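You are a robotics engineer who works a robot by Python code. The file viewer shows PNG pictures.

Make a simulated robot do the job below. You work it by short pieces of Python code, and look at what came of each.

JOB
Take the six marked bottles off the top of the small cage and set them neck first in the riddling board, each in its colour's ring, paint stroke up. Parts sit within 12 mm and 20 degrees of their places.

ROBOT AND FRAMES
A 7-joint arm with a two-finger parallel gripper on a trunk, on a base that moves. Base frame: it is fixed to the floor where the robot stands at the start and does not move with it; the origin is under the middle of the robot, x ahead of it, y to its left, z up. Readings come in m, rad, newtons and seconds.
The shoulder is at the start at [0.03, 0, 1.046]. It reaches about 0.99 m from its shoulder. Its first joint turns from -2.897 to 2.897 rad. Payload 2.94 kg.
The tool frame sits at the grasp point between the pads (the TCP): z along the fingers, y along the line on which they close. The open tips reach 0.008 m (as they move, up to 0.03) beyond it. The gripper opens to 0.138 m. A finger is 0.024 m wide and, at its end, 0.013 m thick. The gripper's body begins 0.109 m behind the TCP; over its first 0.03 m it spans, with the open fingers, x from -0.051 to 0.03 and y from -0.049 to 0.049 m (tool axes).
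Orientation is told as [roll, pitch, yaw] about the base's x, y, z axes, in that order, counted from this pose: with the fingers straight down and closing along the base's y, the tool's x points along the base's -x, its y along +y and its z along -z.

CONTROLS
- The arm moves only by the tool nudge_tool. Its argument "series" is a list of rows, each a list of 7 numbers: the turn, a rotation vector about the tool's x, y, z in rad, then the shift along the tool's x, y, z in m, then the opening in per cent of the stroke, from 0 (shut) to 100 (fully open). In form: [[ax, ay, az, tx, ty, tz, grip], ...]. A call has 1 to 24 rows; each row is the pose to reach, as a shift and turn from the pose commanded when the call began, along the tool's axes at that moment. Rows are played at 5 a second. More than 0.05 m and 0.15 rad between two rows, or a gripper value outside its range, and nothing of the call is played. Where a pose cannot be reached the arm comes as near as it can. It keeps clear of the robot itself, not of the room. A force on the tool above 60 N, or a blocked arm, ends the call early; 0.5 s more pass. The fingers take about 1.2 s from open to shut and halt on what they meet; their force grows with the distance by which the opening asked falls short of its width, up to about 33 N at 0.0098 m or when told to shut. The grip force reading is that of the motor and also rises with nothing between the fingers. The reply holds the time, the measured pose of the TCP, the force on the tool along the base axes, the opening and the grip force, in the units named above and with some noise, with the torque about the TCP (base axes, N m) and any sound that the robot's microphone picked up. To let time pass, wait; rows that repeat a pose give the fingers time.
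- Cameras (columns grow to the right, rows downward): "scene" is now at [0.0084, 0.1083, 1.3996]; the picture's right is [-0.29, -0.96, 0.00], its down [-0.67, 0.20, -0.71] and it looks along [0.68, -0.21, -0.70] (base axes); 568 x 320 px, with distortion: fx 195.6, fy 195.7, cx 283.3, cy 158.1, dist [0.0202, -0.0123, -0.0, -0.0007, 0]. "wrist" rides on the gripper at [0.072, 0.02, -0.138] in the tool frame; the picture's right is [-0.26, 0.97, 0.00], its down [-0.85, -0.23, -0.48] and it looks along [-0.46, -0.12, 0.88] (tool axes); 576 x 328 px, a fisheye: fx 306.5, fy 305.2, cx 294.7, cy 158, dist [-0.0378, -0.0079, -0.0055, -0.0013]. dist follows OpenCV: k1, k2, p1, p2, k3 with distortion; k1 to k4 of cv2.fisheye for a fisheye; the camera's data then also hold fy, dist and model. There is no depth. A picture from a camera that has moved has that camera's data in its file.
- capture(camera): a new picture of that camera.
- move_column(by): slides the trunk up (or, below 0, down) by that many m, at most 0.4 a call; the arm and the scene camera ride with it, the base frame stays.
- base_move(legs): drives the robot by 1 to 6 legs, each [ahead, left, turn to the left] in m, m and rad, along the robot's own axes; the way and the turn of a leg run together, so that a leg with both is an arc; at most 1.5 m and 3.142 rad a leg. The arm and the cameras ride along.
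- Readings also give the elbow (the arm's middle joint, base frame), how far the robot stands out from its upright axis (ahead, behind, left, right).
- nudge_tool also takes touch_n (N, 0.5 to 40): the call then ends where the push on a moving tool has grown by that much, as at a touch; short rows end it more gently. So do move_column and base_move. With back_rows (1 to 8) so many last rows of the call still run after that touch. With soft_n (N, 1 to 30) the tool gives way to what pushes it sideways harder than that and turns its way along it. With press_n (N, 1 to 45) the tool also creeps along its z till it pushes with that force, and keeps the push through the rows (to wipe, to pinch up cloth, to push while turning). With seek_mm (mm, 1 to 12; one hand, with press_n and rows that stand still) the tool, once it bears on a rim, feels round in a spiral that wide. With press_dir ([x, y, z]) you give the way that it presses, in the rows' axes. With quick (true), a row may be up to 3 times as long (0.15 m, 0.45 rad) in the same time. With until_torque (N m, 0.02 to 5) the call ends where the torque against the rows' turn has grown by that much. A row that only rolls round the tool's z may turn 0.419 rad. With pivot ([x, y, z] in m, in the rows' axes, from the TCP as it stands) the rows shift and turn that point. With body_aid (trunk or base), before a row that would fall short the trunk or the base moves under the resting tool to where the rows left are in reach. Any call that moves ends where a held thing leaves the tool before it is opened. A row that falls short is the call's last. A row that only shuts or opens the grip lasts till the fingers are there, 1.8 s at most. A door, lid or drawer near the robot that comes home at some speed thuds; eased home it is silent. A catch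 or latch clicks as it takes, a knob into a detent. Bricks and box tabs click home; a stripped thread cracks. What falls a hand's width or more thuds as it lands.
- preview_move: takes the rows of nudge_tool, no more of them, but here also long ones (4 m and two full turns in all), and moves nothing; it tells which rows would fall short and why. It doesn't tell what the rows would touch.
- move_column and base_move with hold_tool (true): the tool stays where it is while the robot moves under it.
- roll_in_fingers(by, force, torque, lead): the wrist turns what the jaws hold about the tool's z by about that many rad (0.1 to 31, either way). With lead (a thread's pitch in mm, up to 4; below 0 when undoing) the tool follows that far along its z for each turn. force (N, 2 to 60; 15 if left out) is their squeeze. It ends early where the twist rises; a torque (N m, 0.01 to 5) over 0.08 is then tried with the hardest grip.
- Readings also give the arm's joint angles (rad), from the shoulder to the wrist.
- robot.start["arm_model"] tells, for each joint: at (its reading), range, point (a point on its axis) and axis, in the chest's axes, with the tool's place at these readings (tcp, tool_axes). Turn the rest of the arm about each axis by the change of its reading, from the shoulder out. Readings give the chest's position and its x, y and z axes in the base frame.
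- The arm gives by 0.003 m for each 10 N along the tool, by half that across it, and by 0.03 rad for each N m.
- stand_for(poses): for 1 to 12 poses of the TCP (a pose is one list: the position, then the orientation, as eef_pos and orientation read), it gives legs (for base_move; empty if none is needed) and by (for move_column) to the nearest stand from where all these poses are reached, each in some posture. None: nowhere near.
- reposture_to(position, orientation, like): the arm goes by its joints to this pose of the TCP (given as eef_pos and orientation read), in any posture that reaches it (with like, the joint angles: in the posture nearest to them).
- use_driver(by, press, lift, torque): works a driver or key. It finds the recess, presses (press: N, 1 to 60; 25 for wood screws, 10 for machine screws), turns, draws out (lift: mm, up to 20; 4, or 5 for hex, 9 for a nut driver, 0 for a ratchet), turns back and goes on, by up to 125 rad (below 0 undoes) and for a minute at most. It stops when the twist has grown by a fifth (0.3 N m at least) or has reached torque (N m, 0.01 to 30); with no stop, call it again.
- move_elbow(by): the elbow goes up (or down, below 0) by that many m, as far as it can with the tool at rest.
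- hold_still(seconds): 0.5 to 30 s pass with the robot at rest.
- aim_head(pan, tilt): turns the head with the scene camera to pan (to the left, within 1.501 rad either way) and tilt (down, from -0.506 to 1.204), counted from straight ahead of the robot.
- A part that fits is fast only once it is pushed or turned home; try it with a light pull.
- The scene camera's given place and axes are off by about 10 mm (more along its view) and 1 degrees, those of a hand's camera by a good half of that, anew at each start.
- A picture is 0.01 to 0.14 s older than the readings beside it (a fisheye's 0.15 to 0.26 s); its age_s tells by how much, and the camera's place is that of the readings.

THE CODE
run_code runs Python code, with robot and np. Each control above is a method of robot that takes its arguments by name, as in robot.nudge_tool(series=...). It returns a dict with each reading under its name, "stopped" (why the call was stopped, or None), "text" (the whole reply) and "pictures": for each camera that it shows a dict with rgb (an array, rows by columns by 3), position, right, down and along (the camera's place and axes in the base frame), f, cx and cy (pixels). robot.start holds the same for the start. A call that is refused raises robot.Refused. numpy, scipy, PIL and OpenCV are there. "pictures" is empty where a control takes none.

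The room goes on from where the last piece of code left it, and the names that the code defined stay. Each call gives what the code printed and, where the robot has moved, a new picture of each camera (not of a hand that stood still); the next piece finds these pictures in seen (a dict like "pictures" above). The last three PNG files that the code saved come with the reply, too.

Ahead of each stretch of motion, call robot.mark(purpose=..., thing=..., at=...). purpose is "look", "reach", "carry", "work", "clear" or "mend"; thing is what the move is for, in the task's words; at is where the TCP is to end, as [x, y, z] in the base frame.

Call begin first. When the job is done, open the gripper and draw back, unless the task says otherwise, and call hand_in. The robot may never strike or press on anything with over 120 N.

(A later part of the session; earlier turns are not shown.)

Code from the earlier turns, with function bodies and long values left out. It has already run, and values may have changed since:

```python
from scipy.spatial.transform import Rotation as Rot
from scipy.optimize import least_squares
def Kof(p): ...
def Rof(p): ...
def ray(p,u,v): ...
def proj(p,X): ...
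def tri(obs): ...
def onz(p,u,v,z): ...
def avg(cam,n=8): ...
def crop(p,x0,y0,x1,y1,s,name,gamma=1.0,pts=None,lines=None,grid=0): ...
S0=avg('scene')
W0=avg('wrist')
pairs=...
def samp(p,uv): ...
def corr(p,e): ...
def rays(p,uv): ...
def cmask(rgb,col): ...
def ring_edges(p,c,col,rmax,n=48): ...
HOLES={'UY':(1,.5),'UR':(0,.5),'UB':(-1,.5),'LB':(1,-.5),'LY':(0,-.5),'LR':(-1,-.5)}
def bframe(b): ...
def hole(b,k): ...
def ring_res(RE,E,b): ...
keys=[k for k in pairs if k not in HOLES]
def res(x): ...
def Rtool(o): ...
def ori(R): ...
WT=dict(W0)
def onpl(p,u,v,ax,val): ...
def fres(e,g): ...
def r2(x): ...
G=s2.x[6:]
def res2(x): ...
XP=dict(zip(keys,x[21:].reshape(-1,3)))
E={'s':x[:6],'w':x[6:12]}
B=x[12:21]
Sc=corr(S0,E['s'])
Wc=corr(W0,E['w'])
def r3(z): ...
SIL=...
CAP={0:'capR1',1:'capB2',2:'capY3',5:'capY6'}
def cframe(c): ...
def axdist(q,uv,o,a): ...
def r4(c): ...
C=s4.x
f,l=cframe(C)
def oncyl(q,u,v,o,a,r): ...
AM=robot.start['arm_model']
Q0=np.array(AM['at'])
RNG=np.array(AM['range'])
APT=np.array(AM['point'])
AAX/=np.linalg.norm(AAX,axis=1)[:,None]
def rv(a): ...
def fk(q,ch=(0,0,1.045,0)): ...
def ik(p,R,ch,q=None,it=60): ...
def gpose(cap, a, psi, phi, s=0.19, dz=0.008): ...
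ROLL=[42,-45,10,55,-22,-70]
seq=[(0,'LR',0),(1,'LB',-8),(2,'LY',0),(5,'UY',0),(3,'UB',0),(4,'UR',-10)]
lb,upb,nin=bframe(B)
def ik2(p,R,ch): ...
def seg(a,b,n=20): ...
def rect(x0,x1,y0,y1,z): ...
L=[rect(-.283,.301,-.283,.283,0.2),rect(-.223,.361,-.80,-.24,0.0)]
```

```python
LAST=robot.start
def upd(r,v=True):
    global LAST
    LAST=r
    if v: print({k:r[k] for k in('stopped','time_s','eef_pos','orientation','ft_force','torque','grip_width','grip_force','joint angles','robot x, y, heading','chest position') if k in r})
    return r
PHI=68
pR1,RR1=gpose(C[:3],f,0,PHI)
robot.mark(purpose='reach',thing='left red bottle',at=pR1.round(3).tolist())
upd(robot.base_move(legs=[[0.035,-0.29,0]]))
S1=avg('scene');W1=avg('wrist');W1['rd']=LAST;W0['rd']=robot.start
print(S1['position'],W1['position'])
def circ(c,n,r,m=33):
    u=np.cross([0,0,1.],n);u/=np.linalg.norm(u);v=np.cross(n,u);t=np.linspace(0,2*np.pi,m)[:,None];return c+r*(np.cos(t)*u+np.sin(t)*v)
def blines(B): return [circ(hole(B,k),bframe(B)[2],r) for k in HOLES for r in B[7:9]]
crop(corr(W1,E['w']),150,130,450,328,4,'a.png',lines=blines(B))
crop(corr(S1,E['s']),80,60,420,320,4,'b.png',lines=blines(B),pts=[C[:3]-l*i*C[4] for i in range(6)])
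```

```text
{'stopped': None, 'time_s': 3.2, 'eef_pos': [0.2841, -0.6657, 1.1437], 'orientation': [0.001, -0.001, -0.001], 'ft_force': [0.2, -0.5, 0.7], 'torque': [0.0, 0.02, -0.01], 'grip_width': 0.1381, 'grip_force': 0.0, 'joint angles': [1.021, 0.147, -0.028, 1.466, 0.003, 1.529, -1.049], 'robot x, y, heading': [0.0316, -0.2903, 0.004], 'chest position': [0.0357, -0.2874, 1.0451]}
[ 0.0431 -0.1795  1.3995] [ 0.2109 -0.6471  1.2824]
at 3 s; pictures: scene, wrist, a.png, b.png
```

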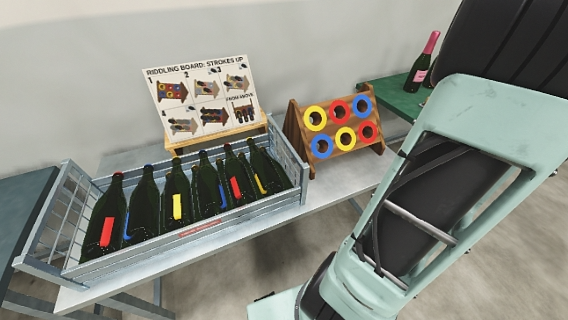

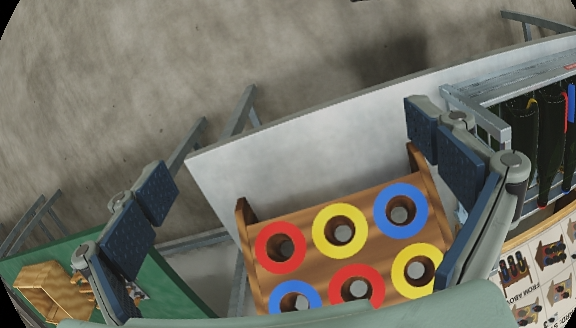

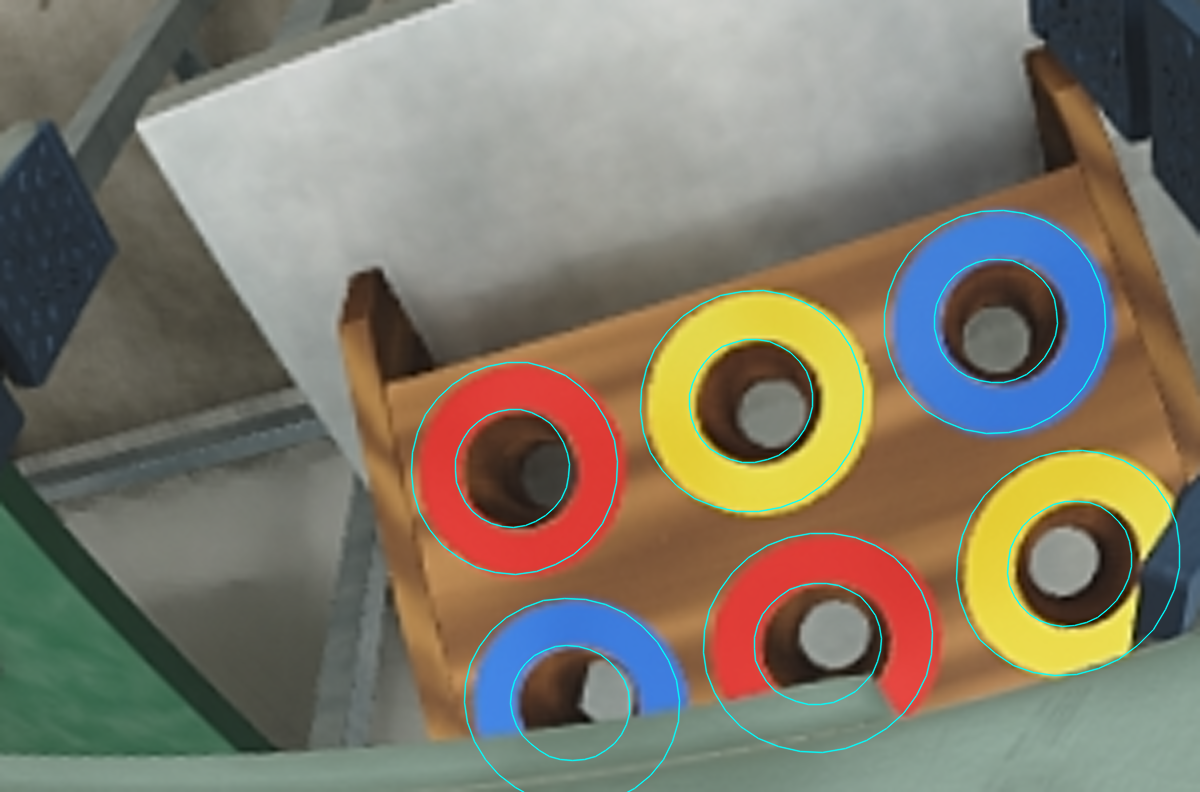

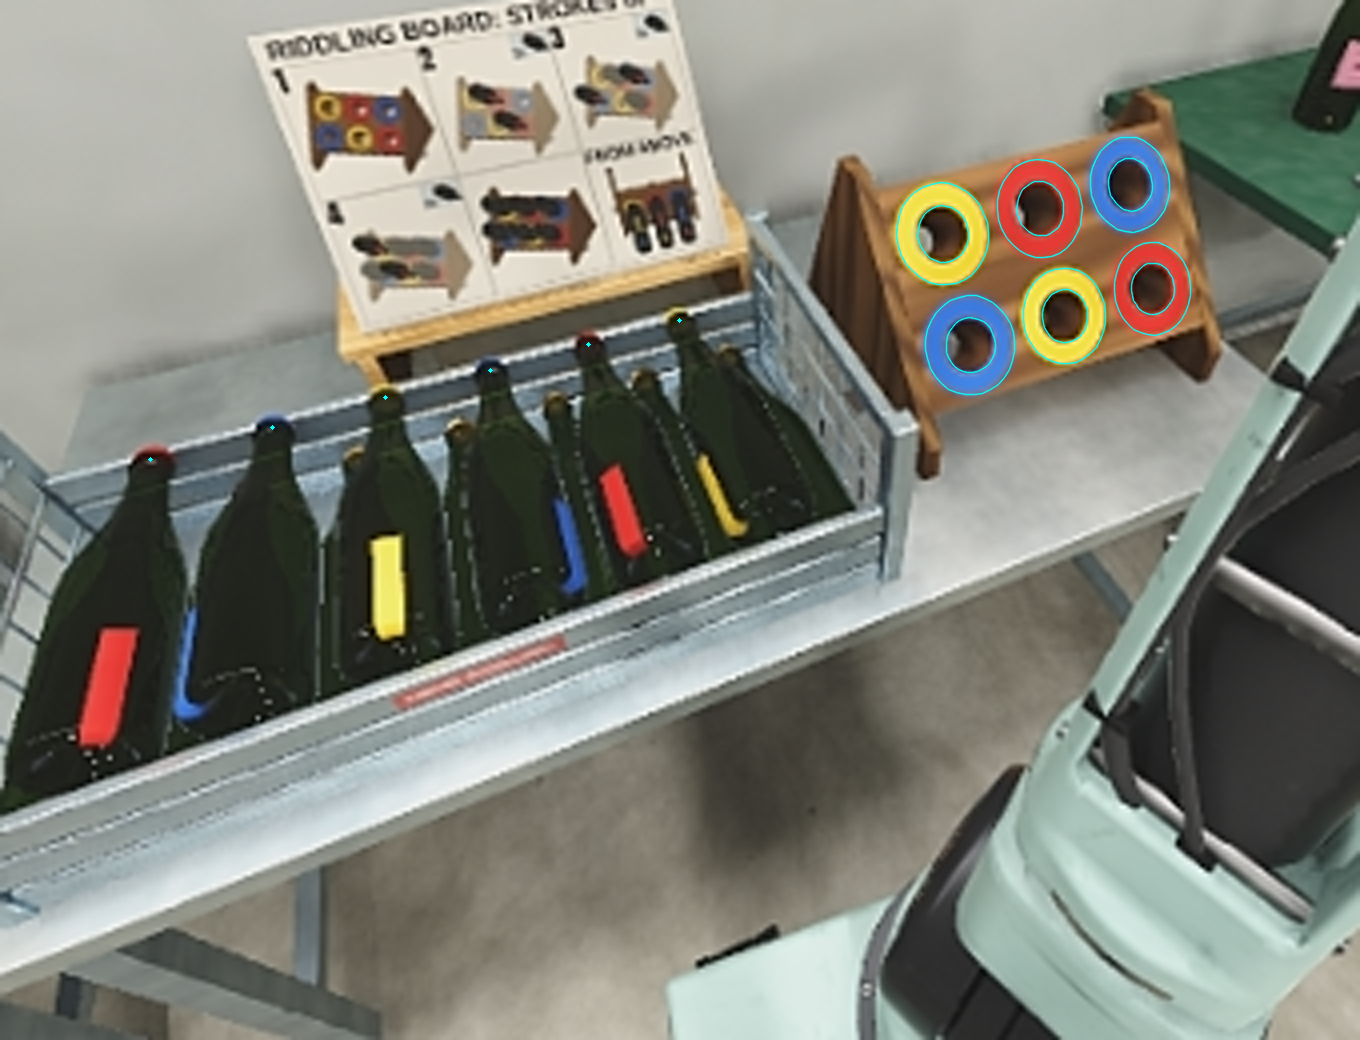

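```python
def ring_edges2(p,e,B,k,w=4.5,n=60):
    q=corr(p,e);nin=bframe(B)[2];h=hole(B,k);out=[]
    for r,sg in((B[7],-1),(B[8],1)):
        a=proj(q,circ(h,nin,r,n+1)[:-1]);b=proj(q,circ(h,nin,r+sg*.002,n+1)[:-1]);L=[]
        for u,v in zip(a,b):
            if not(w+2<u[0]<p['rgb'].shape[1]-w-2 and w+2<u[1]<p['rgb'].shape[0]-w-2):continue
            sc=np.linalg.norm(v-u);d=(v-u)/sc;ww=min(w,max(2.2,sc*6));t=np.arange(-ww,ww,.1);s=samp(p,u+t[:,None]*d)
            cc=s[:4].mean(0);bg=s[-4:].mean(0)
            if not cmask(cc,k[1]) or any(cmask(bg,c) for c in'RYB') or not(bg[0]>bg[1]*1.15 and bg[1]>bg[2]*.9):continue
            wt=(s-bg)@(cc-bg)/((cc-bg)@(cc-bg));j=np.argmax(wt<.5)
            if j<9 or j>len(t)-9:continue
            L.append(u+d*(t[j]-.05))
        out.append(np.array(L).reshape(-1,2))
    return out
VIEWS=[(S0,'s'),(W0,'w'),(S1,'s'),(W1,'w')]
PO={k:[(0,*pairs[k][0]),(1,*pairs[k][1])] for k in keys if k!='post top'}
for k,uv in{'capR1':(118.5,174),'capB2':(148,166.3),'capY3':(176,158.8),'capY6':(249.3,139.6),'Y3 far':(176.2,193.7),'Y3 near':(177.5,219),'label L':(179,235.2),'label R':(220.5,220),'strokeY6 end':(255.3,174)}.items():PO[k].append((2,*uv))
def bundle(VIEWS,B,E,XP):
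    RE=[(p,c,k,*ring_edges2(p,E[c],B,k)) for p,c in VIEWS for k in HOLES];RE=[r for r in RE if len(r[3])+len(r[4])>12]
    ks=list(PO)
    def res(x):
        E={'s':x[:6],'w':x[6:12]};b=x[12:21];g=x[21:28];X=dict(zip(ks,x[28:].reshape(-1,3)));Q=[corr(p,E[c]) for p,c in VIEWS]
        o=[x[:3]/.012,x[3:6]/.01,x[6:9]/.007,x[9:12]/.006,ring_res(RE,E,b)/.8,fres(E['w'],g),[(g[0]-.012)/.0005,(g[2]-.008)/.001]]
        for k in ks:
            for i,u,v in PO[k]:o.append((proj(Q[i],X[k])[0]-(u,v))/.8)
        zs=np.array([X[k][2] for k in('capR1','capB2','capY3','capY6')]);o.append((zs-zs.mean())/.002)
        return np.concatenate(o)
    s=least_squares(res,np.r_[E['s'],E['w'],B,G,np.ravel([XP[k] for k in ks])],loss='soft_l1');x=s.x
    print('sd',np.sqrt(np.diag(np.linalg.inv(s.jac.T@s.jac)))[:21])
    E={'s':x[:6],'w':x[6:12]};B=x[12:21]
    print(E,B,np.degrees(B[3:5]),x[21:28],[round(float(np.std(ring_res([r for r in RE if r[0] is p],E,B))),2) for p,c in VIEWS if any(r[0] is p for r in RE)])
    return B,E,dict(zip(ks,x[28:].reshape(-1,3)))
for _ in range(2):B,E,XP=bundle(VIEWS,B,E,XP)
for k in XP:print(k,XP[k])
Sc=corr(S0,E['s']);Wc=corr(W0,E['w'])
s4=least_squares(r4,C,loss='soft_l1');C=s4.x;print(C,np.degrees(C[3]));f,l=cframe(C)
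from scipy.ndimage import gaussian_filter1d
def cur(): return np.array(LAST['eef_pos']),Rtool(LAST['orientation'])
def mkrows(wps,grip,start=None,v=.04,w=.11,blend=.04,ease=2.5):
    p0,R0_=start or cur()
    K=np.array([np.zeros(6)]+[np.r_[Rot.from_matrix(R0_.T@R).as_rotvec(),R0_.T@(np.array(p)-p0)] for p,R in wps])
    ds=[max(np.linalg.norm(d[3:])/v,np.linalg.norm(d[:3])/w,1e-3) for d in np.diff(K,axis=0)];S=np.r_[0,np.cumsum(ds)]
    ss=np.linspace(0,S[-1],600);D=np.array([np.interp(ss,S,K[:,j]) for j in range(6)]).T
    if len(wps)>1 and blend:
        ext=np.r_[2*D[0]-D[:0:-1],D,2*D[-1]-D[-2::-1]];D=gaussian_filter1d(ext,blend/v/S[-1]*600/2,axis=0)[599:1199]
    n=1
    while True:
        sp=np.minimum(1,np.minimum(np.arange(1,n+1),np.arange(n,0,-1))/(ease+.5))
        if sp.sum()>=S[-1]:break
        n+=1
    u=np.cumsum(sp)/sp.sum();rows=np.array([np.interp(u*S[-1],ss,D[:,j]) for j in range(6)]).T
    g=np.full(n,grip) if np.isscalar(grip) else np.interp(u,np.linspace(0,1,len(grip)),grip)
    return np.c_[rows,g].round(5).tolist()
def pc(w): return 100*w/.138
pR1,RR1=gpose(C[:3],f,0,PHI)
wp=[([.42,-.42,1.09],Rtool([0,-.25,.05])),([.47,-.05,1.04],RR1)]
rows=mkrows(wp,[100,pc(.094)]);print(len(rows));print(robot.preview_move(series=rows)['text'])
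```

```text
sd [0.0057 0.0024 0.0019 0.0015 0.0035 0.002  0.0049 0.0022 0.0011 0.0004 0.001  0.0012 0.0015 0.0007 0.0024 0.0011 0.0061 0.0001 0.0002 0.0001 0.0001]
{'s': array([-0.0027, -0.0029,  0.0143,  0.0085, -0.0087, -0.0204]), 'w': array([-0.0019,  0.008 , -0.0007,  0.0053,  0.0041,  0.0023])} [ 0.6612 -0.6547  0.8945  0.1064  0.8744  0.1246  0.1248  0.0303  0.0549] [ 6.0959 50.101 ] [ 0.0116  0.0116  0.0081 -0.0254 -0.0314 -0.0646  0.0699] [0.2, 0.37, 0.28, 0.32]
sd [0.0058 0.0024 0.0019 0.0015 0.0035 0.002  0.005  0.0022 0.0011 0.0004 0.001  0.0012 0.0015 0.0007 0.0025 0.0011 0.0062 0.0001 0.0002 0.0001 0.0001]
{'s': array([-0.0033, -0.0031,  0.014 ,  0.0089, -0.0093, -0.0208]), 'w': array([-0.0022,  0.0078, -0.0007,  0.0054,  0.004 ,  0.0023])} [ 0.6611 -0.6548  0.8948  0.1066  0.8745  0.1246  0.1247  0.0302  0.0549] [ 6.1082 50.1041] [ 0.0116  0.0116  0.0081 -0.0254 -0.0314 -0.0646  0.0699] [0.2, 0.39, 0.23, 0.32]
capY6 [ 0.7462 -0.2369  0.8495]
strokeY6 end [ 0.5224 -0.2213  0.865 ]
capR1 [0.6928 0.2801 0.8499]
capB2 [0.7059 0.1788 0.8499]
capY3 [0.7174 0.0759 0.8503]
Y3 far [0.4931 0.0423 0.8911]
Y3 near [0.4051 0.0379 0.8798]
label L [0.3823 0.0519 0.8256]
label R [ 0.397  -0.0749  0.8213]
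cage foot L [0.3507 0.3466 0.7214]
frontwall top R [ 0.4326 -0.3639  0.838 ]
backwall top R [ 0.7777 -0.3279  0.8381]
[0.697  0.2834 0.8469 0.103  0.1044 0.0428] 5.900996533101029
19
every row is in reach
at 3 s; pictures: scene, wrist
```

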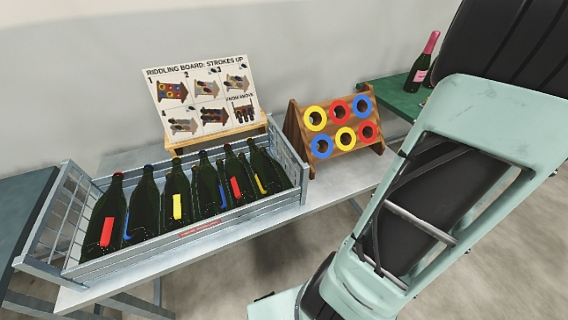

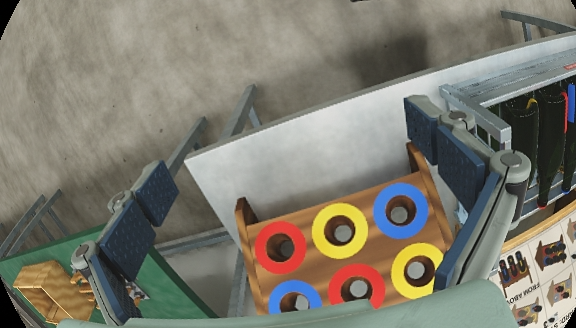

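```python
def play(rows,v=True,**kw):
    for i in range(0,len(rows),24):
        r=upd(robot.nudge_tool(series=rows[i:i+24],**kw),v) if i==0 else None
    assert len(rows)<=24
    return r
def go(wps,grip,tail=0,kw={},**k):
    rows=mkrows(wps,grip,**k);rows+=[rows[-1]]*tail
    assert len(rows)<=24,len(rows)
    t=robot.preview_move(series=rows)['text']
    if 'every row is in reach' not in t: raise Exception(t)
    return upd(robot.nudge_tool(series=rows,**kw))
def shots(n=6):
    s=avg('scene',n);w=avg('wrist',n);w['rd']=LAST;s['rd']=LAST;return s,w
go([([.37,-.32,1.09],RR1)],[100,pc(.094)])
S2,W2=shots()
PROF=np.array([(0,.015),(.015,.017),(.022,.015),(.047,.0155),(.081,.0215),(.111,.0325),(.134,.038),(.167,.0418),(.2,.043),(.305,.043),(.315,.036)])
def botlines(q,cap,a):
    n=np.cross(a,cap-q['position']);n/=np.linalg.norm(n);s=np.linspace(0,.315,40);r=np.interp(s,*PROF.T)
    return [cap-a*s[:,None]+sg*n*r[:,None] for sg in(1,-1)]+[circ(cap-a*.305,a,.043)]
q=corr(W2,E['w'])
crop(q,0,0,576,328,2,'a.png',gamma=.6,lines=blines(B)+sum([botlines(q,C[:3]-l*i*C[4],f) for i in range(6)],[]))
crop(S2,0,0,568,320,2,'b.png')
```

```text
{'stopped': None, 'time_s': 7.2, 'eef_pos': [0.3693, -0.3199, 1.0897], 'orientation': [-0.002, -0.38, 0.1], 'ft_force': [0.1, 0.2, 0.0], 'torque': [-0.01, 0.0, 0.0], 'grip_width': 0.0953, 'grip_force': 0.1, 'joint angles': [1.461, -0.794, 0.658, 2.265, 0.791, 1.377, -1.108], 'robot x, y, heading': [0.0316, -0.2905, 0.004], 'chest position': [0.0337, -0.2885, 1.0458]}
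at 7 s; pictures: scene, wrist, a.png, b.png
```

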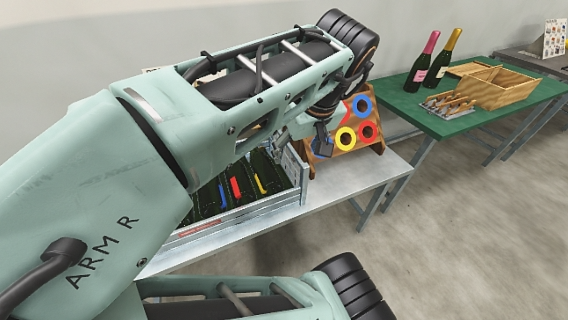

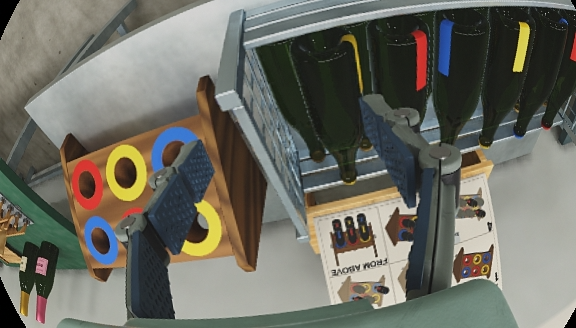

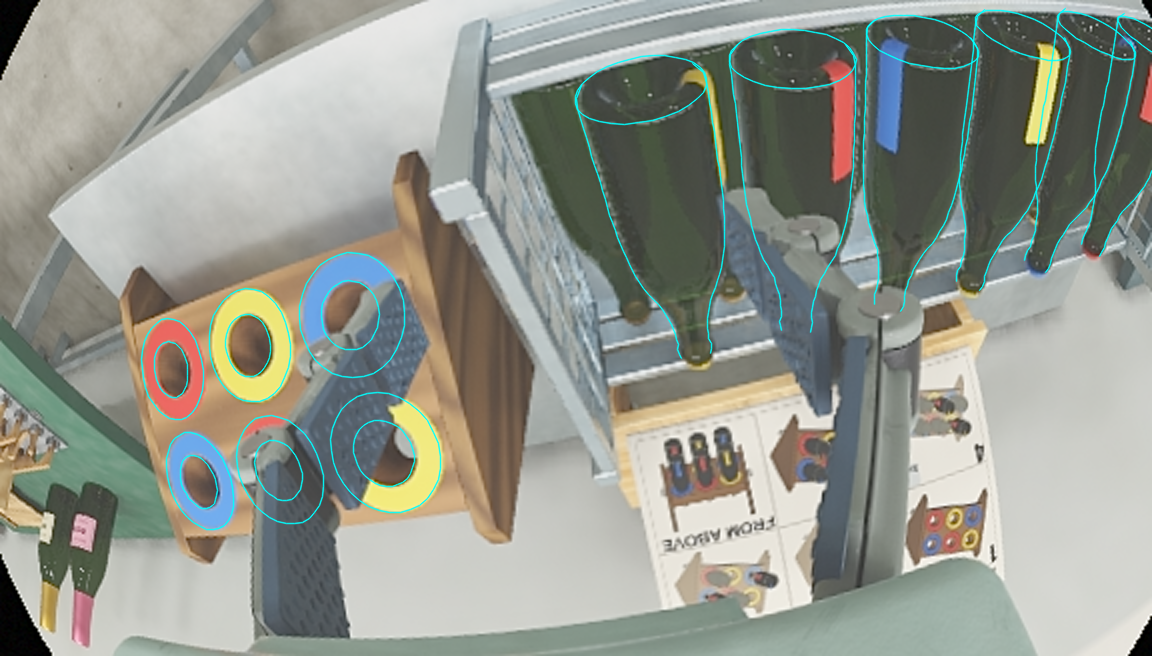

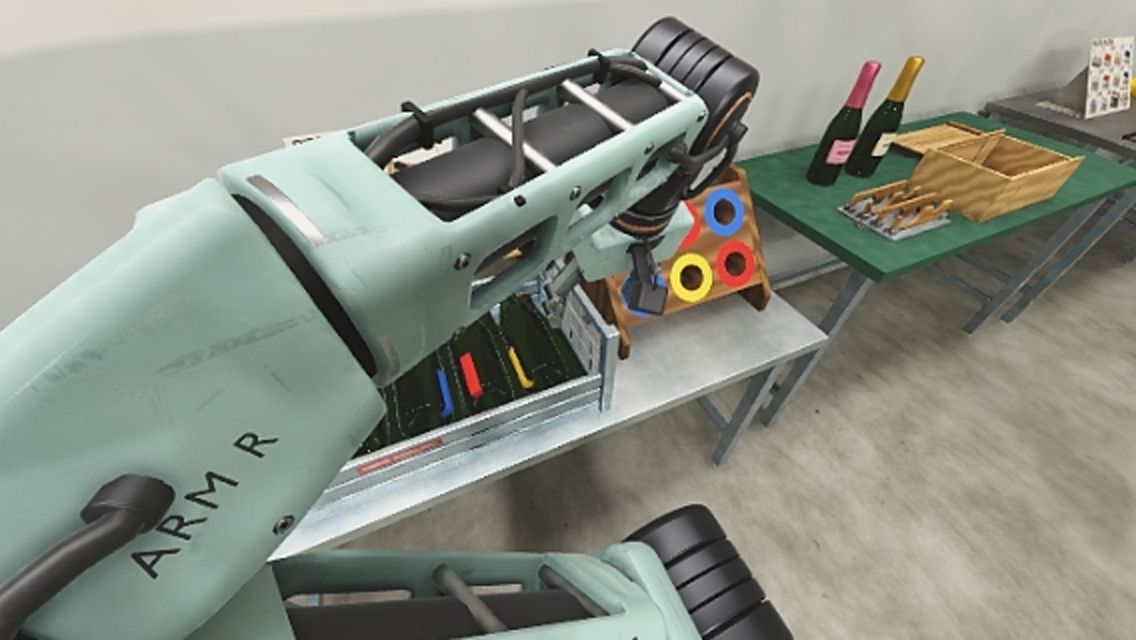

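```python
VIEWS+=[(W2,'w')]
crop(W2,280,0,576,200,4,'a.png',gamma=.5,grid=20)
crop(W2,110,125,230,270,7,'b.png',gamma=.6,grid=10)
crop(W2,310,190,500,310,6,'c.png')
print(LAST['elbow'])
B,E,XP=bundle(VIEWS,B,E,XP)
```

```text
[0.0583, -0.0497, 1.315]
sd [0.0034 0.0018 0.0011 0.0014 0.0027 0.0016 0.0019 0.0012 0.0004 0.0003 0.0006 0.0006 0.0009 0.0005 0.0006 0.001  0.0025 0.0001 0.0001 0.0001 0.0001]
{'s': array([-0.0136, -0.0011,  0.0105,  0.0074, -0.0186, -0.0277]), 'w': array([ 0.0097,  0.006 , -0.004 ,  0.0055,  0.0102, -0.0062])} [ 0.6587 -0.6541  0.899   0.1076  0.8629  0.1247  0.125   0.0304  0.055 ] [ 6.167  49.4384] [ 0.0116  0.0116 -0.0003 -0.035  -0.0412 -0.0746  0.0696] [0.2, 0.4, 0.23, 0.32, 0.48]
at 7 s; pictures: a.png, b.png, c.png
```

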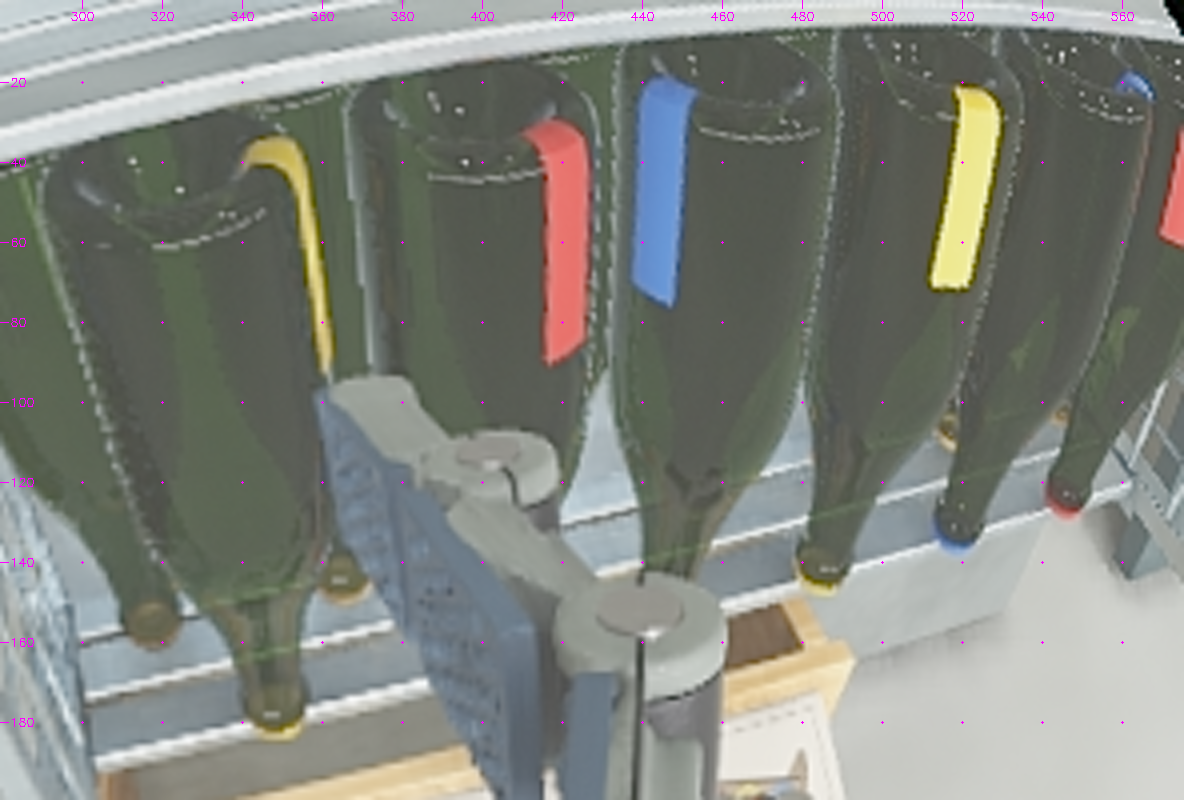

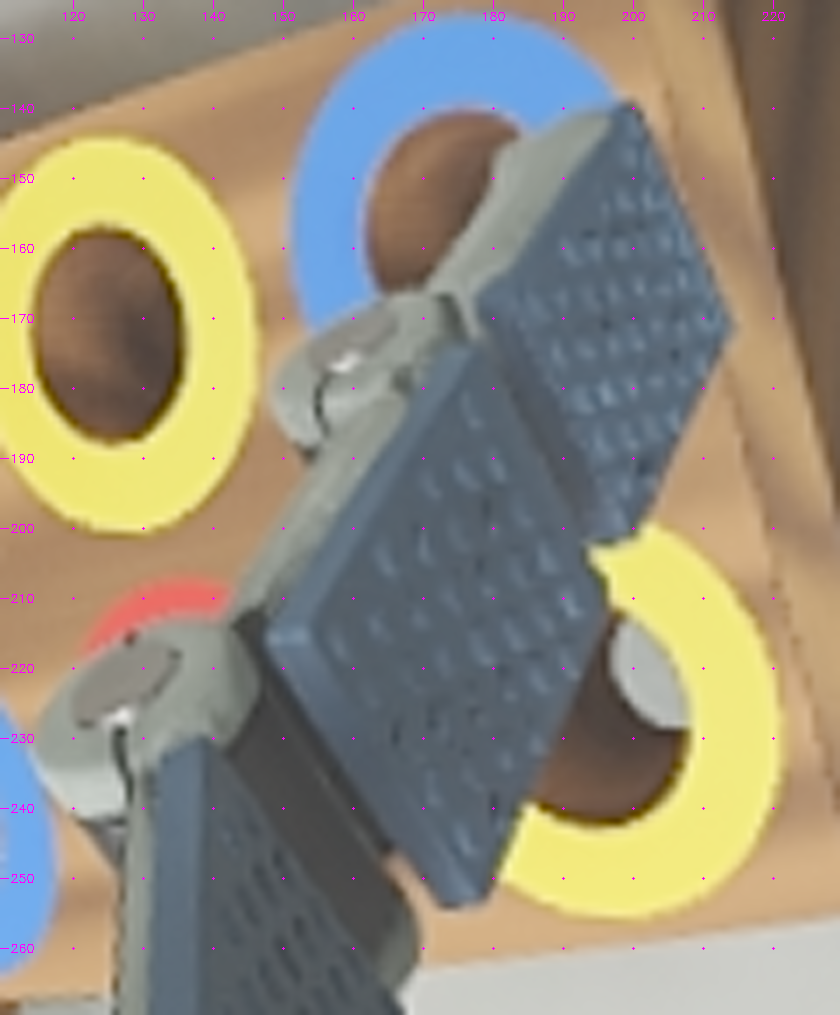

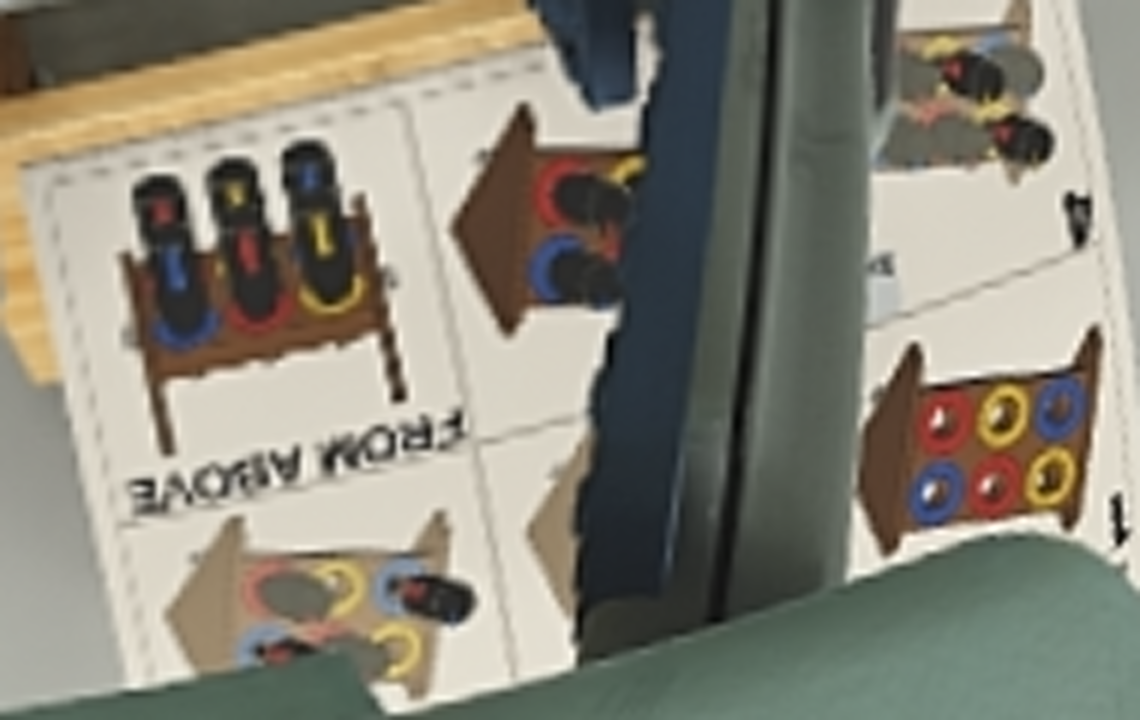

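```python
def intool(W):
    r=W['rd'];Rt=Rtool(r['orientation']);return Rt.T@(W['position']-np.array(r['eef_pos'])),Rt.T@Rof(W)
for W in(W0,W1,W2):
    a,b=intool(W);r=W['rd'];t,R,_,_=fk(np.array(r['joint angles']),(*r['chest position'],0))
    print(a,Rot.from_matrix(Rof(WT).T@b).as_rotvec(),t-r['eef_pos'],r['chest axes'])
for S in(S0,S1,S2):print(S['position'],S['along'],S['right'])
def rob(r): return np.sign(r)*np.sqrt(2*(np.sqrt(1+r*r)-1))
for k,uv in{'capR1':(546,123.5),'capB2':(519,132),'capY3':(485,141.5),'capY6':(348,177.5),'Y3 far':(517,71.5),'Y3 near':(522,21.5)}.items():PO[k].append((4,*uv))
def bundle(VIEWS,B,E,XP):
    RE=[(p,i,k,*ring_edges2(p,E[c]+p.get('de',0),B,k)) for i,(p,c) in enumerate(VIEWS) for k in HOLES];RE=[r for r in RE if len(r[3])+len(r[4])>12]
    ks=list(PO);nv=len(VIEWS)
    def EV(x): return {i:(x[:6] if c=='s' else x[6:12])+x[28+6*i:34+6*i] for i,(p,c) in enumerate(VIEWS)}
    def res(x):
        Ev=EV(x);b=x[12:21];g=x[21:28];X=dict(zip(ks,x[28+6*nv:].reshape(-1,3)));Q=[corr(p,Ev[i]) for i,(p,c) in enumerate(VIEWS)]
        o=[x[:3]/.012,x[3:6]/[.008,.008,.014],x[6:9]/.007,x[9:12]/.006,rob(ring_res(RE,Ev,b)/.5)*.5,rob(fres(x[6:12],g)),[(g[0]-.012)/.0005,(g[2]-.008)/.001],x[28:28+6*nv]/np.tile([.002]*3+[.001]*3,nv)]
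        for k in ks:
            for i,u,v in PO[k]:o.append(rob((proj(Q[i],X[k])[0]-(u,v))/.8))
        zs=np.array([X[k][2] for k in('capR1','capB2','capY3','capY6')]);o.append((zs-zs.mean())/.002)
        return np.concatenate(o)
    s=least_squares(res,np.r_[E['s'],E['w'],B,G,np.zeros(6*nv),np.ravel([XP[k] for k in ks])],method='lm');x=s.x
    print('sd',np.sqrt(np.diag(np.linalg.inv(s.jac.T@s.jac)))[:21])
    E={'s':x[:6],'w':x[6:12]};B=x[12:21]
    for i,(p,c) in enumerate(VIEWS):p['de']=x[28+6*i:34+6*i]
    print(E,B,np.degrees(B[3:5]),x[21:28]);print(x[28:28+6*nv].reshape(-1,6))
    return B,E,dict(zip(ks,x[28+6*nv:].reshape(-1,3)))
WT['position']=np.array([.0724,.02,-.138])
B,E,XP=bundle(VIEWS,B,E,XP)
for k in XP:print(k,XP[k])
```

```text
[ 0.074   0.0206 -0.1373] [-0.  0.  0.] [ 0.0003  0.0011 -0.0012] [[1.0, 0.0, 0.0], [0.0, 1.0, 0.0], [0.0, 0.0, 1.0]]
[ 0.0731  0.0187 -0.1388] [ 0.0002  0.0014 -0.0013] [ 0.0009 -0.0004 -0.0001] [[1.0, 0.0, 0.0], [0.0, 1.0, -0.0002], [0.0, 0.0002, 1.0]]
[ 0.0729  0.019  -0.1383] [0.0001 0.0035 0.0013] [-0.     -0.001   0.0009] [[1.0, 0.0, 0.0], [0.0, 1.0, 0.0], [0.0, 0.0, 1.0]]
[0.0084 0.1083 1.3996] [ 0.6815 -0.2052 -0.7025] [-0.2884 -0.9575  0.    ]
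[ 0.0431 -0.1795  1.3995] [ 0.6815 -0.2053 -0.7024] [-0.2883 -0.9575  0.0002]
[ 0.0431 -0.18    1.399 ] [ 0.6815 -0.2052 -0.7025] [-0.2884 -0.9575  0.    ]
sd [0.0052 0.0031 0.0027 0.0026 0.0035 0.0025 0.0044 0.0024 0.0017 0.0004 0.0009 0.0011 0.0027 0.0017 0.0026 0.0026 0.0052 0.0006 0.0006 0.0002 0.0003]
{'s': array([-0.0061, -0.001 ,  0.0151,  0.0071, -0.008 , -0.0203]), 'w': array([0.0029, 0.0033, 0.004 , 0.0063, 0.0029, 0.0023])} [ 0.6608 -0.6569  0.8893  0.1006  0.87    0.1252  0.1254  0.0305  0.0552] [ 5.762  49.8466] [ 0.0116  0.0115  0.008  -0.0252 -0.0317 -0.0646  0.0698]
[[-0.0001 -0.0002  0.0001 -0.0001 -0.      0.0001]
 [-0.0006  0.0016 -0.0013  0.0008  0.0002  0.0003]
 [-0.0001  0.0002  0.0003  0.0002 -0.0001 -0.0002]
 [ 0.0005 -0.0002  0.0009 -0.0002 -0.0001  0.0001]
 [-0.0003 -0.0016 -0.0011 -0.0004 -0.0001 -0.0004]]
capY6 [ 0.7461 -0.2375  0.8452]
strokeY6 end [ 0.5213 -0.2207  0.8622]
capR1 [0.6931 0.2812 0.8457]
capB2 [0.7052 0.1796 0.8458]
capY3 [0.7159 0.0761 0.8457]
Y3 far [0.4928 0.0433 0.8889]
Y3 near [0.4061 0.0395 0.8763]
label L [0.3817 0.0532 0.8232]
label R [ 0.3959 -0.0736  0.8189]
cage foot L [0.3506 0.348  0.7198]
frontwall top R [ 0.4309 -0.3631  0.8351]
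backwall top R [ 0.7772 -0.3285  0.8334]
at 7 s; pictures: none, as the robot has not moved
```

```python
WC=corr(WT,E['w'])
for q_ in[(200,139),(214.5,171),(200,202),(180,167)]:print(onpl(WC,*q_,1,-.0476))
for q_ in[(358.5,97),(381,95),(402,112),(419,115),(439.5,152),(461,156)]:print(onpl(WC,*q_,0,.012))
def toolpose(W):
    R=Rof(W)@Rof(WT).T;return W['position']-R@WT['position'],R
def cur():
    return toolpose(robot.capture(camera='wrist')['pictures']['wrist'])
print(cur()[0],ori(cur()[1]))
SIL+=[(W2,'w',5,[(291,50),(297,72),(303,100)]),(W2,'w',4,[(366.5,35),(369,60),(372,85),(428.5,40),(427.5,70)]),(W2,'w',3,[(435,25),(433,70),(487,35),(484,70)]),(W2,'w',2,[(534.5,30),(530,60)]),(W2,'w',1,[(567,30),(562,55)])]
def r4(c):
    f,l=cframe(c);o=[]
    for p,cam,i,uv in SIL:
        D,s,t=axdist(corr(p,E[cam]),uv,c[:3]-l*i*c[4],f);o.append((np.abs(D)-c[5])/t*p['f'])
    for i,k in CAP.items():
        for j,u,v in PO[k]:o.append(proj(corr(VIEWS[j][0],E[VIEWS[j][1]]),c[:3]-l*i*c[4])[0]-(u,v))
    return np.concatenate(o)
s4=least_squares(r4,C,loss='soft_l1');C=s4.x;print(C,np.degrees(C[3]),s4.fun.std());f,l=cframe(C)
pR1,RR1=gpose(C[:3],f,0,PHI)
go([(pR1+[-.01,-.12,.15],RR1),(pR1+[0,0,.085],RR1)],pc(.094),tail=1)
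S3,W3=shots()
q=corr(W3,E['w'])
crop(q,0,0,576,328,2,'a.png',gamma=.6,lines=sum([botlines(q,C[:3]-l*i*C[4],f) for i in range(3)],[]))
crop(S3,0,0,568,320,2,'b.png')
```

```text
[ 0.0118 -0.0476  0.0222]
[-0.0114 -0.0476  0.0228]
[-0.0103 -0.0476 -0.0115]
[ 0.0132 -0.0476 -0.0137]
[0.012  0.047  0.0225]
[0.012  0.0588 0.0175]
[ 0.012   0.0611 -0.0113]
[ 0.012   0.0668 -0.0187]
[ 0.012   0.0618 -0.0518]
[ 0.012   0.0676 -0.0577]
[ 0.3689 -0.3204  1.0899] [ 0.0014 -0.3809  0.1006]
[0.6951 0.2827 0.8455 0.0966 0.1043 0.0426] 5.535077211958202 0.8361232907101686
{'stopped': None, 'time_s': 11.4, 'eef_pos': [0.502, 0.264, 0.9369], 'orientation': [0.0, -0.388, 0.098], 'ft_force': [0.3, 0.6, -0.6], 'torque': [-0.01, 0.0, -0.03], 'grip_width': 0.0953, 'grip_force': 0.1, 'joint angles': [1.611, -1.293, 1.614, 1.016, 1.154, 1.325, 0.419], 'robot x, y, heading': [0.0316, -0.2905, 0.004], 'chest position': [0.0337, -0.2885, 1.0461]}
at 11 s; pictures: scene, wrist, a.png, b.png
```

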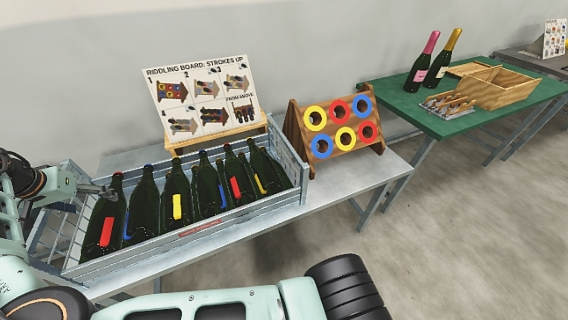

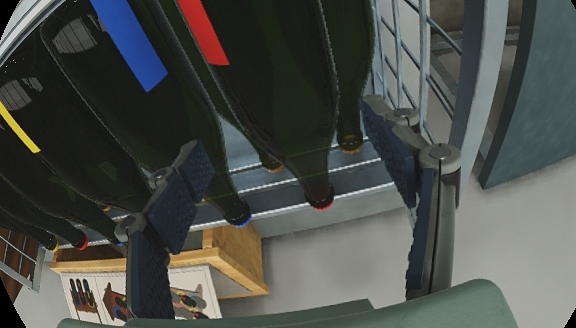

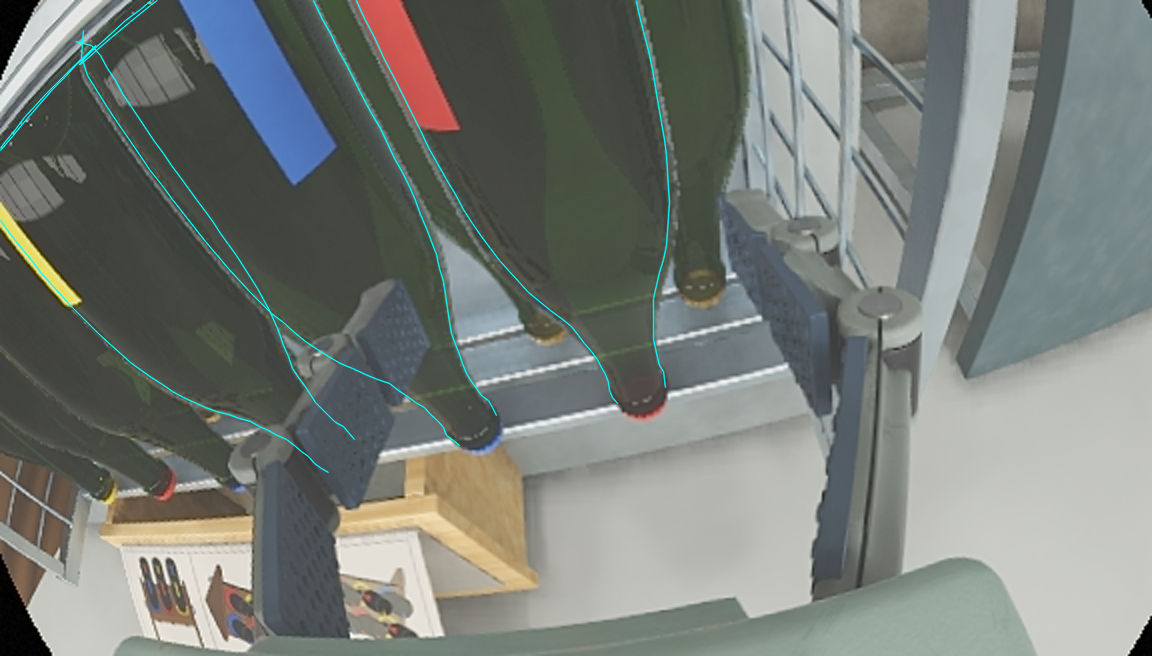

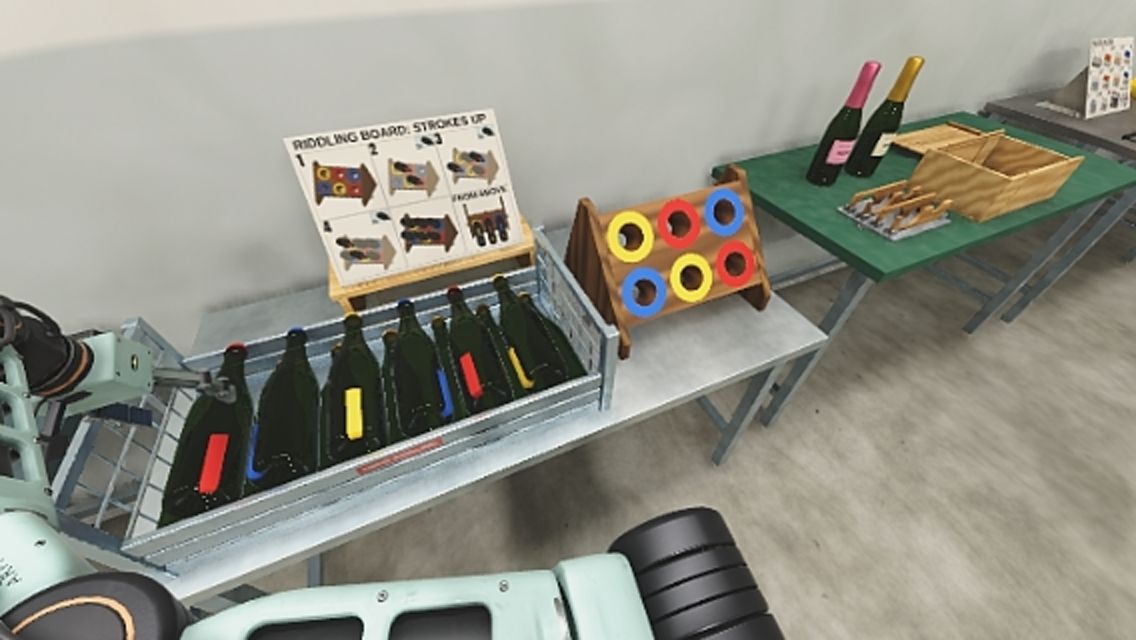

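```python
print(LAST['elbow'])
crop(W3,30,0,380,240,4,'a.png',gamma=.5,grid=20)
crop(S3,0,130,140,260,8,'b.png',gamma=.7)
```

```text
[0.1141, 0.058, 1.1435]
at 11 s; pictures: a.png, b.png
```

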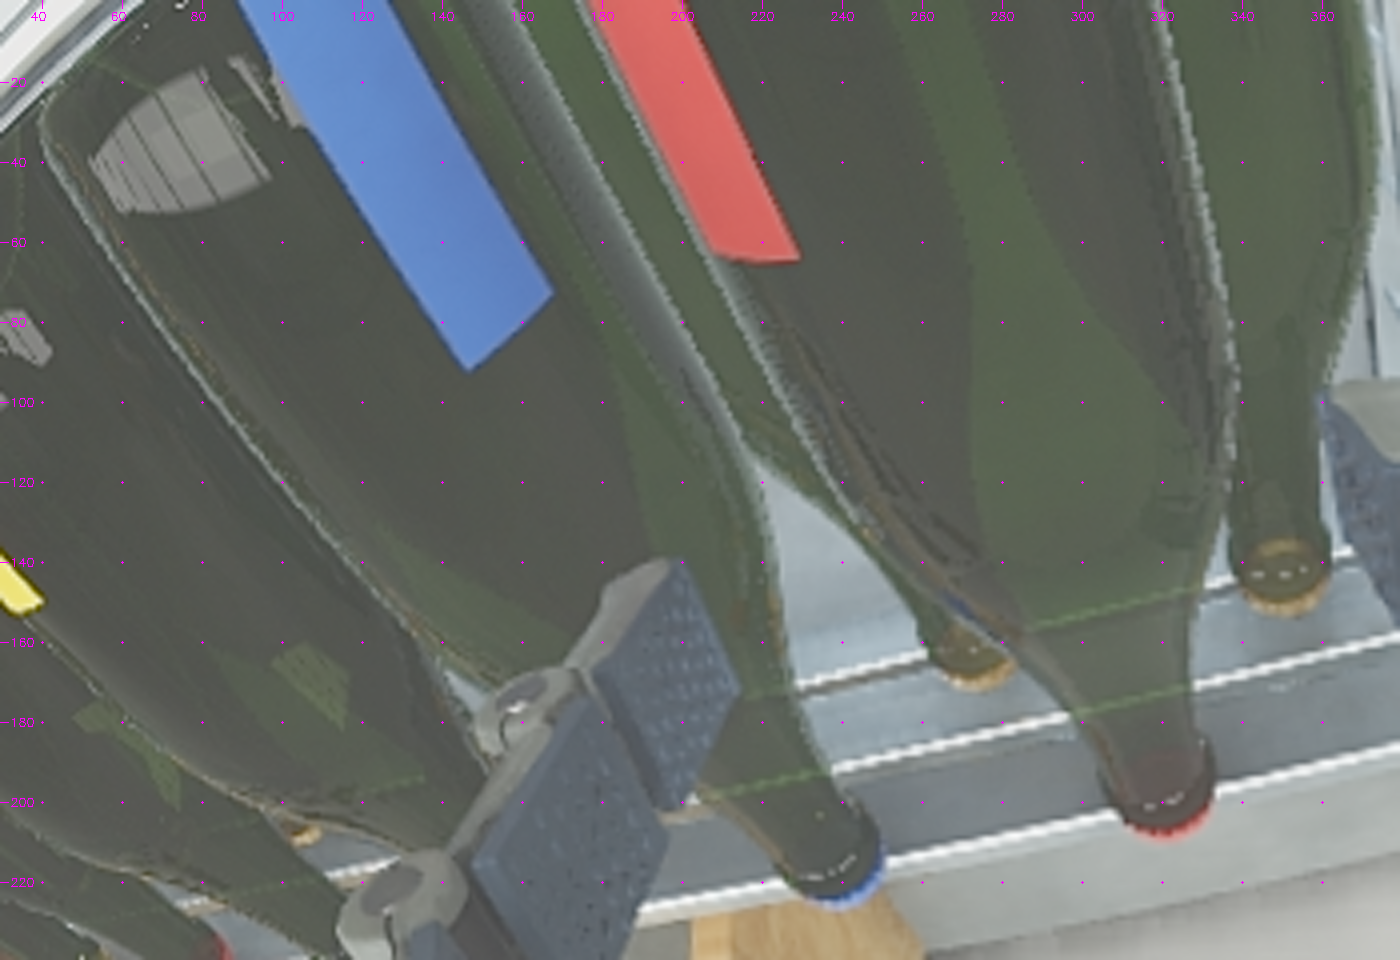

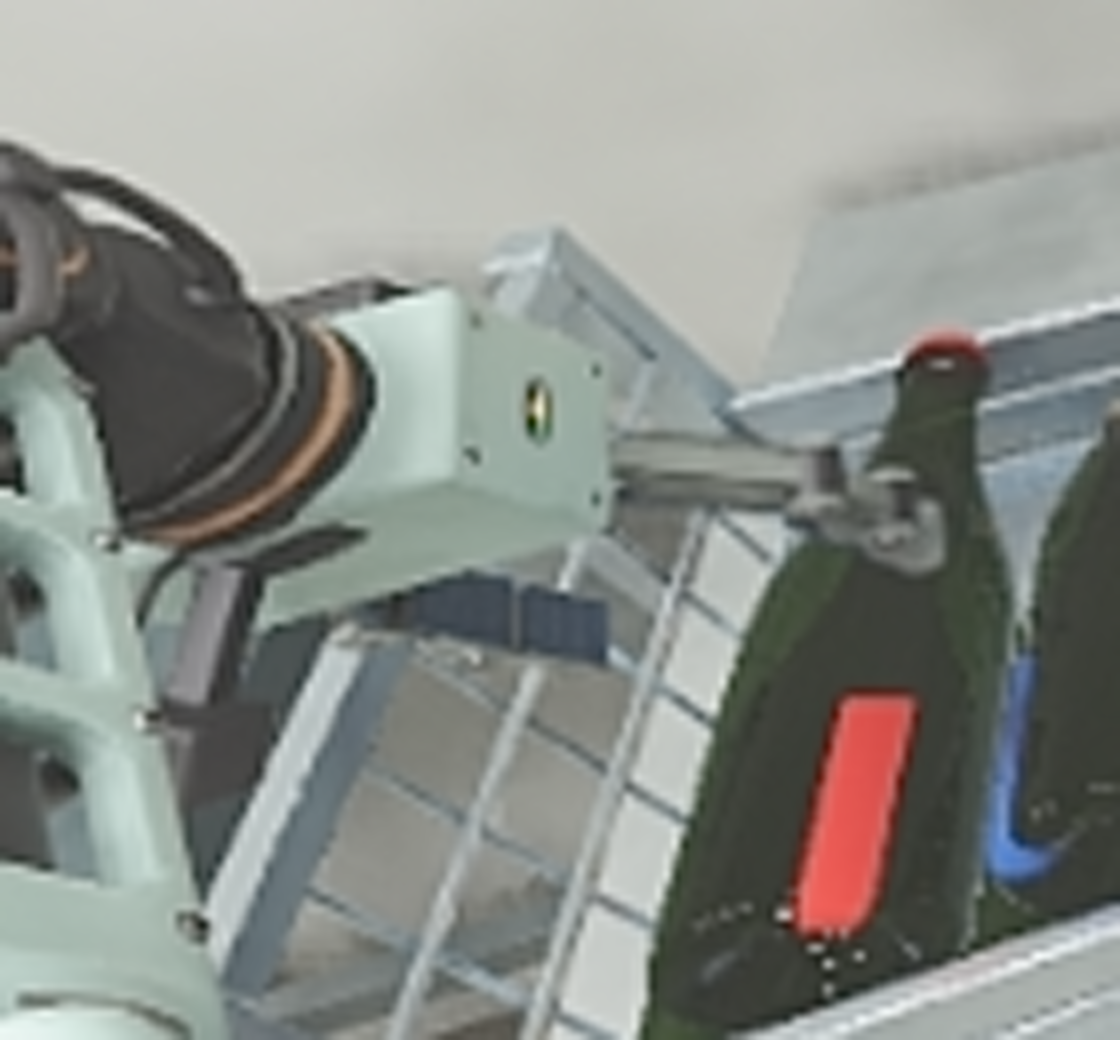

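```python
SIL+=[(W3,'w',0,[(173.5,0),(184,21),(205,60),(320.5,0),(324.5,20),(329,40)]),(W3,'w',1,[(156,0),(168,20),(191,60),(46,42),(59,63),(86,101)])]
VIEWS.append((W3,'w'));PO['capR1'].append((5,319.8,197));PO['capB2'].append((5,238,214))
s4=least_squares(r4,C,loss='soft_l1');C=s4.x;print(C,np.degrees(C[3]),s4.fun.std());f,l=cframe(C)
q=corr(W3,E['w'])
for p_,c_,i,uv in SIL[-2:]:print(np.array(axdist(q,uv,C[:3]-l*i*C[4],f)[:2]))
print(np.array(axdist(q,[(226,100),(241,125),(260,147),(280,164),(295,178),(303,190),(305,198),(333,60),(338,90),(336,125),(330,145),(327,165),(329,181),(333,193)],C[:3],f)[:2]).T)
print([oncyl(q,*u,C[:3],f,C[5]) for u in[(229.5,64.5),(209,63),(201.5,0)]],[oncyl(q,*u,C[:3]-l*C[4],f,C[5]) for u in[(147,92.5),(168,73),(89,0),(125.5,0)]])
q1=corr(S1,E['s']);print([oncyl(q1,*u,C[:3],f,C[5]) for u in[(104.7,216.7),(114,216.7),(99,243),(108.5,243)]])
q2=corr(W2,E['w'])
for i,U in{2:[(512,71),(522,71.5)],3:[(437.5,71),(448,76.5)],4:[(415.5,90.5),(425.5,86.5)],5:[(357.5,80),(354,55)]}.items():print(i,[oncyl(q2,*u,C[:3]-l*i*C[4],f,C[5]) for u in U])
p,R=cur();print(R.T@(C[:3]-p),R.T@f)
```

```text
[0.6952 0.2826 0.845  0.0969 0.1042 0.0433] 5.551206346844365 0.8790821227558725
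[[-0.0444 -0.0442 -0.0434  0.044   0.0436  0.0436]
 [-0.2689 -0.2524 -0.2195 -0.2338 -0.2182 -0.2017]]
[[ 0.042   0.0432  0.0446 -0.0428 -0.043  -0.0432]
 [-0.2677 -0.2483 -0.208  -0.2947 -0.2742 -0.2353]]
[[-0.0431 -0.1815]
 [-0.0418 -0.1528]
 [-0.0361 -0.1195]
 [-0.0264 -0.0852]
 [-0.0184 -0.0538]
 [-0.0155 -0.0272]
 [-0.017  -0.0106]
 [ 0.0435 -0.184 ]
 [ 0.0427 -0.1545]
 [ 0.0352 -0.114 ]
 [ 0.0257 -0.0874]
 [ 0.0178 -0.0568]
 [ 0.0154 -0.0272]
 [ 0.0162 -0.0007]]
[(-0.223, 27.0), (-0.2213, 55.5), (-0.2678, 25.9)] [(-0.2232, -33.8), (-0.2235, -60.4), (-0.3002, -32.7), (-0.2852, -59.2)]
[(-0.2244, 23.6), (-0.2239, 52.3), (-0.3093, 25.1), (-0.3105, 51.9)]
2 [(-0.2225, 22.7), (-0.2206, -8.2)]
3 [(-0.221, 79.5), (-0.2226, 51.7)]
4 [(-0.2222, -12.0), (-0.2156, -44.2)]
5 [(-0.2472, -55.5), (-0.2873, -56.1)]
[-0.1456 -0.0007  0.1597] [-0.9256 -0.0021  0.3784]
at 11 s; pictures: none, as the robot has not moved
```

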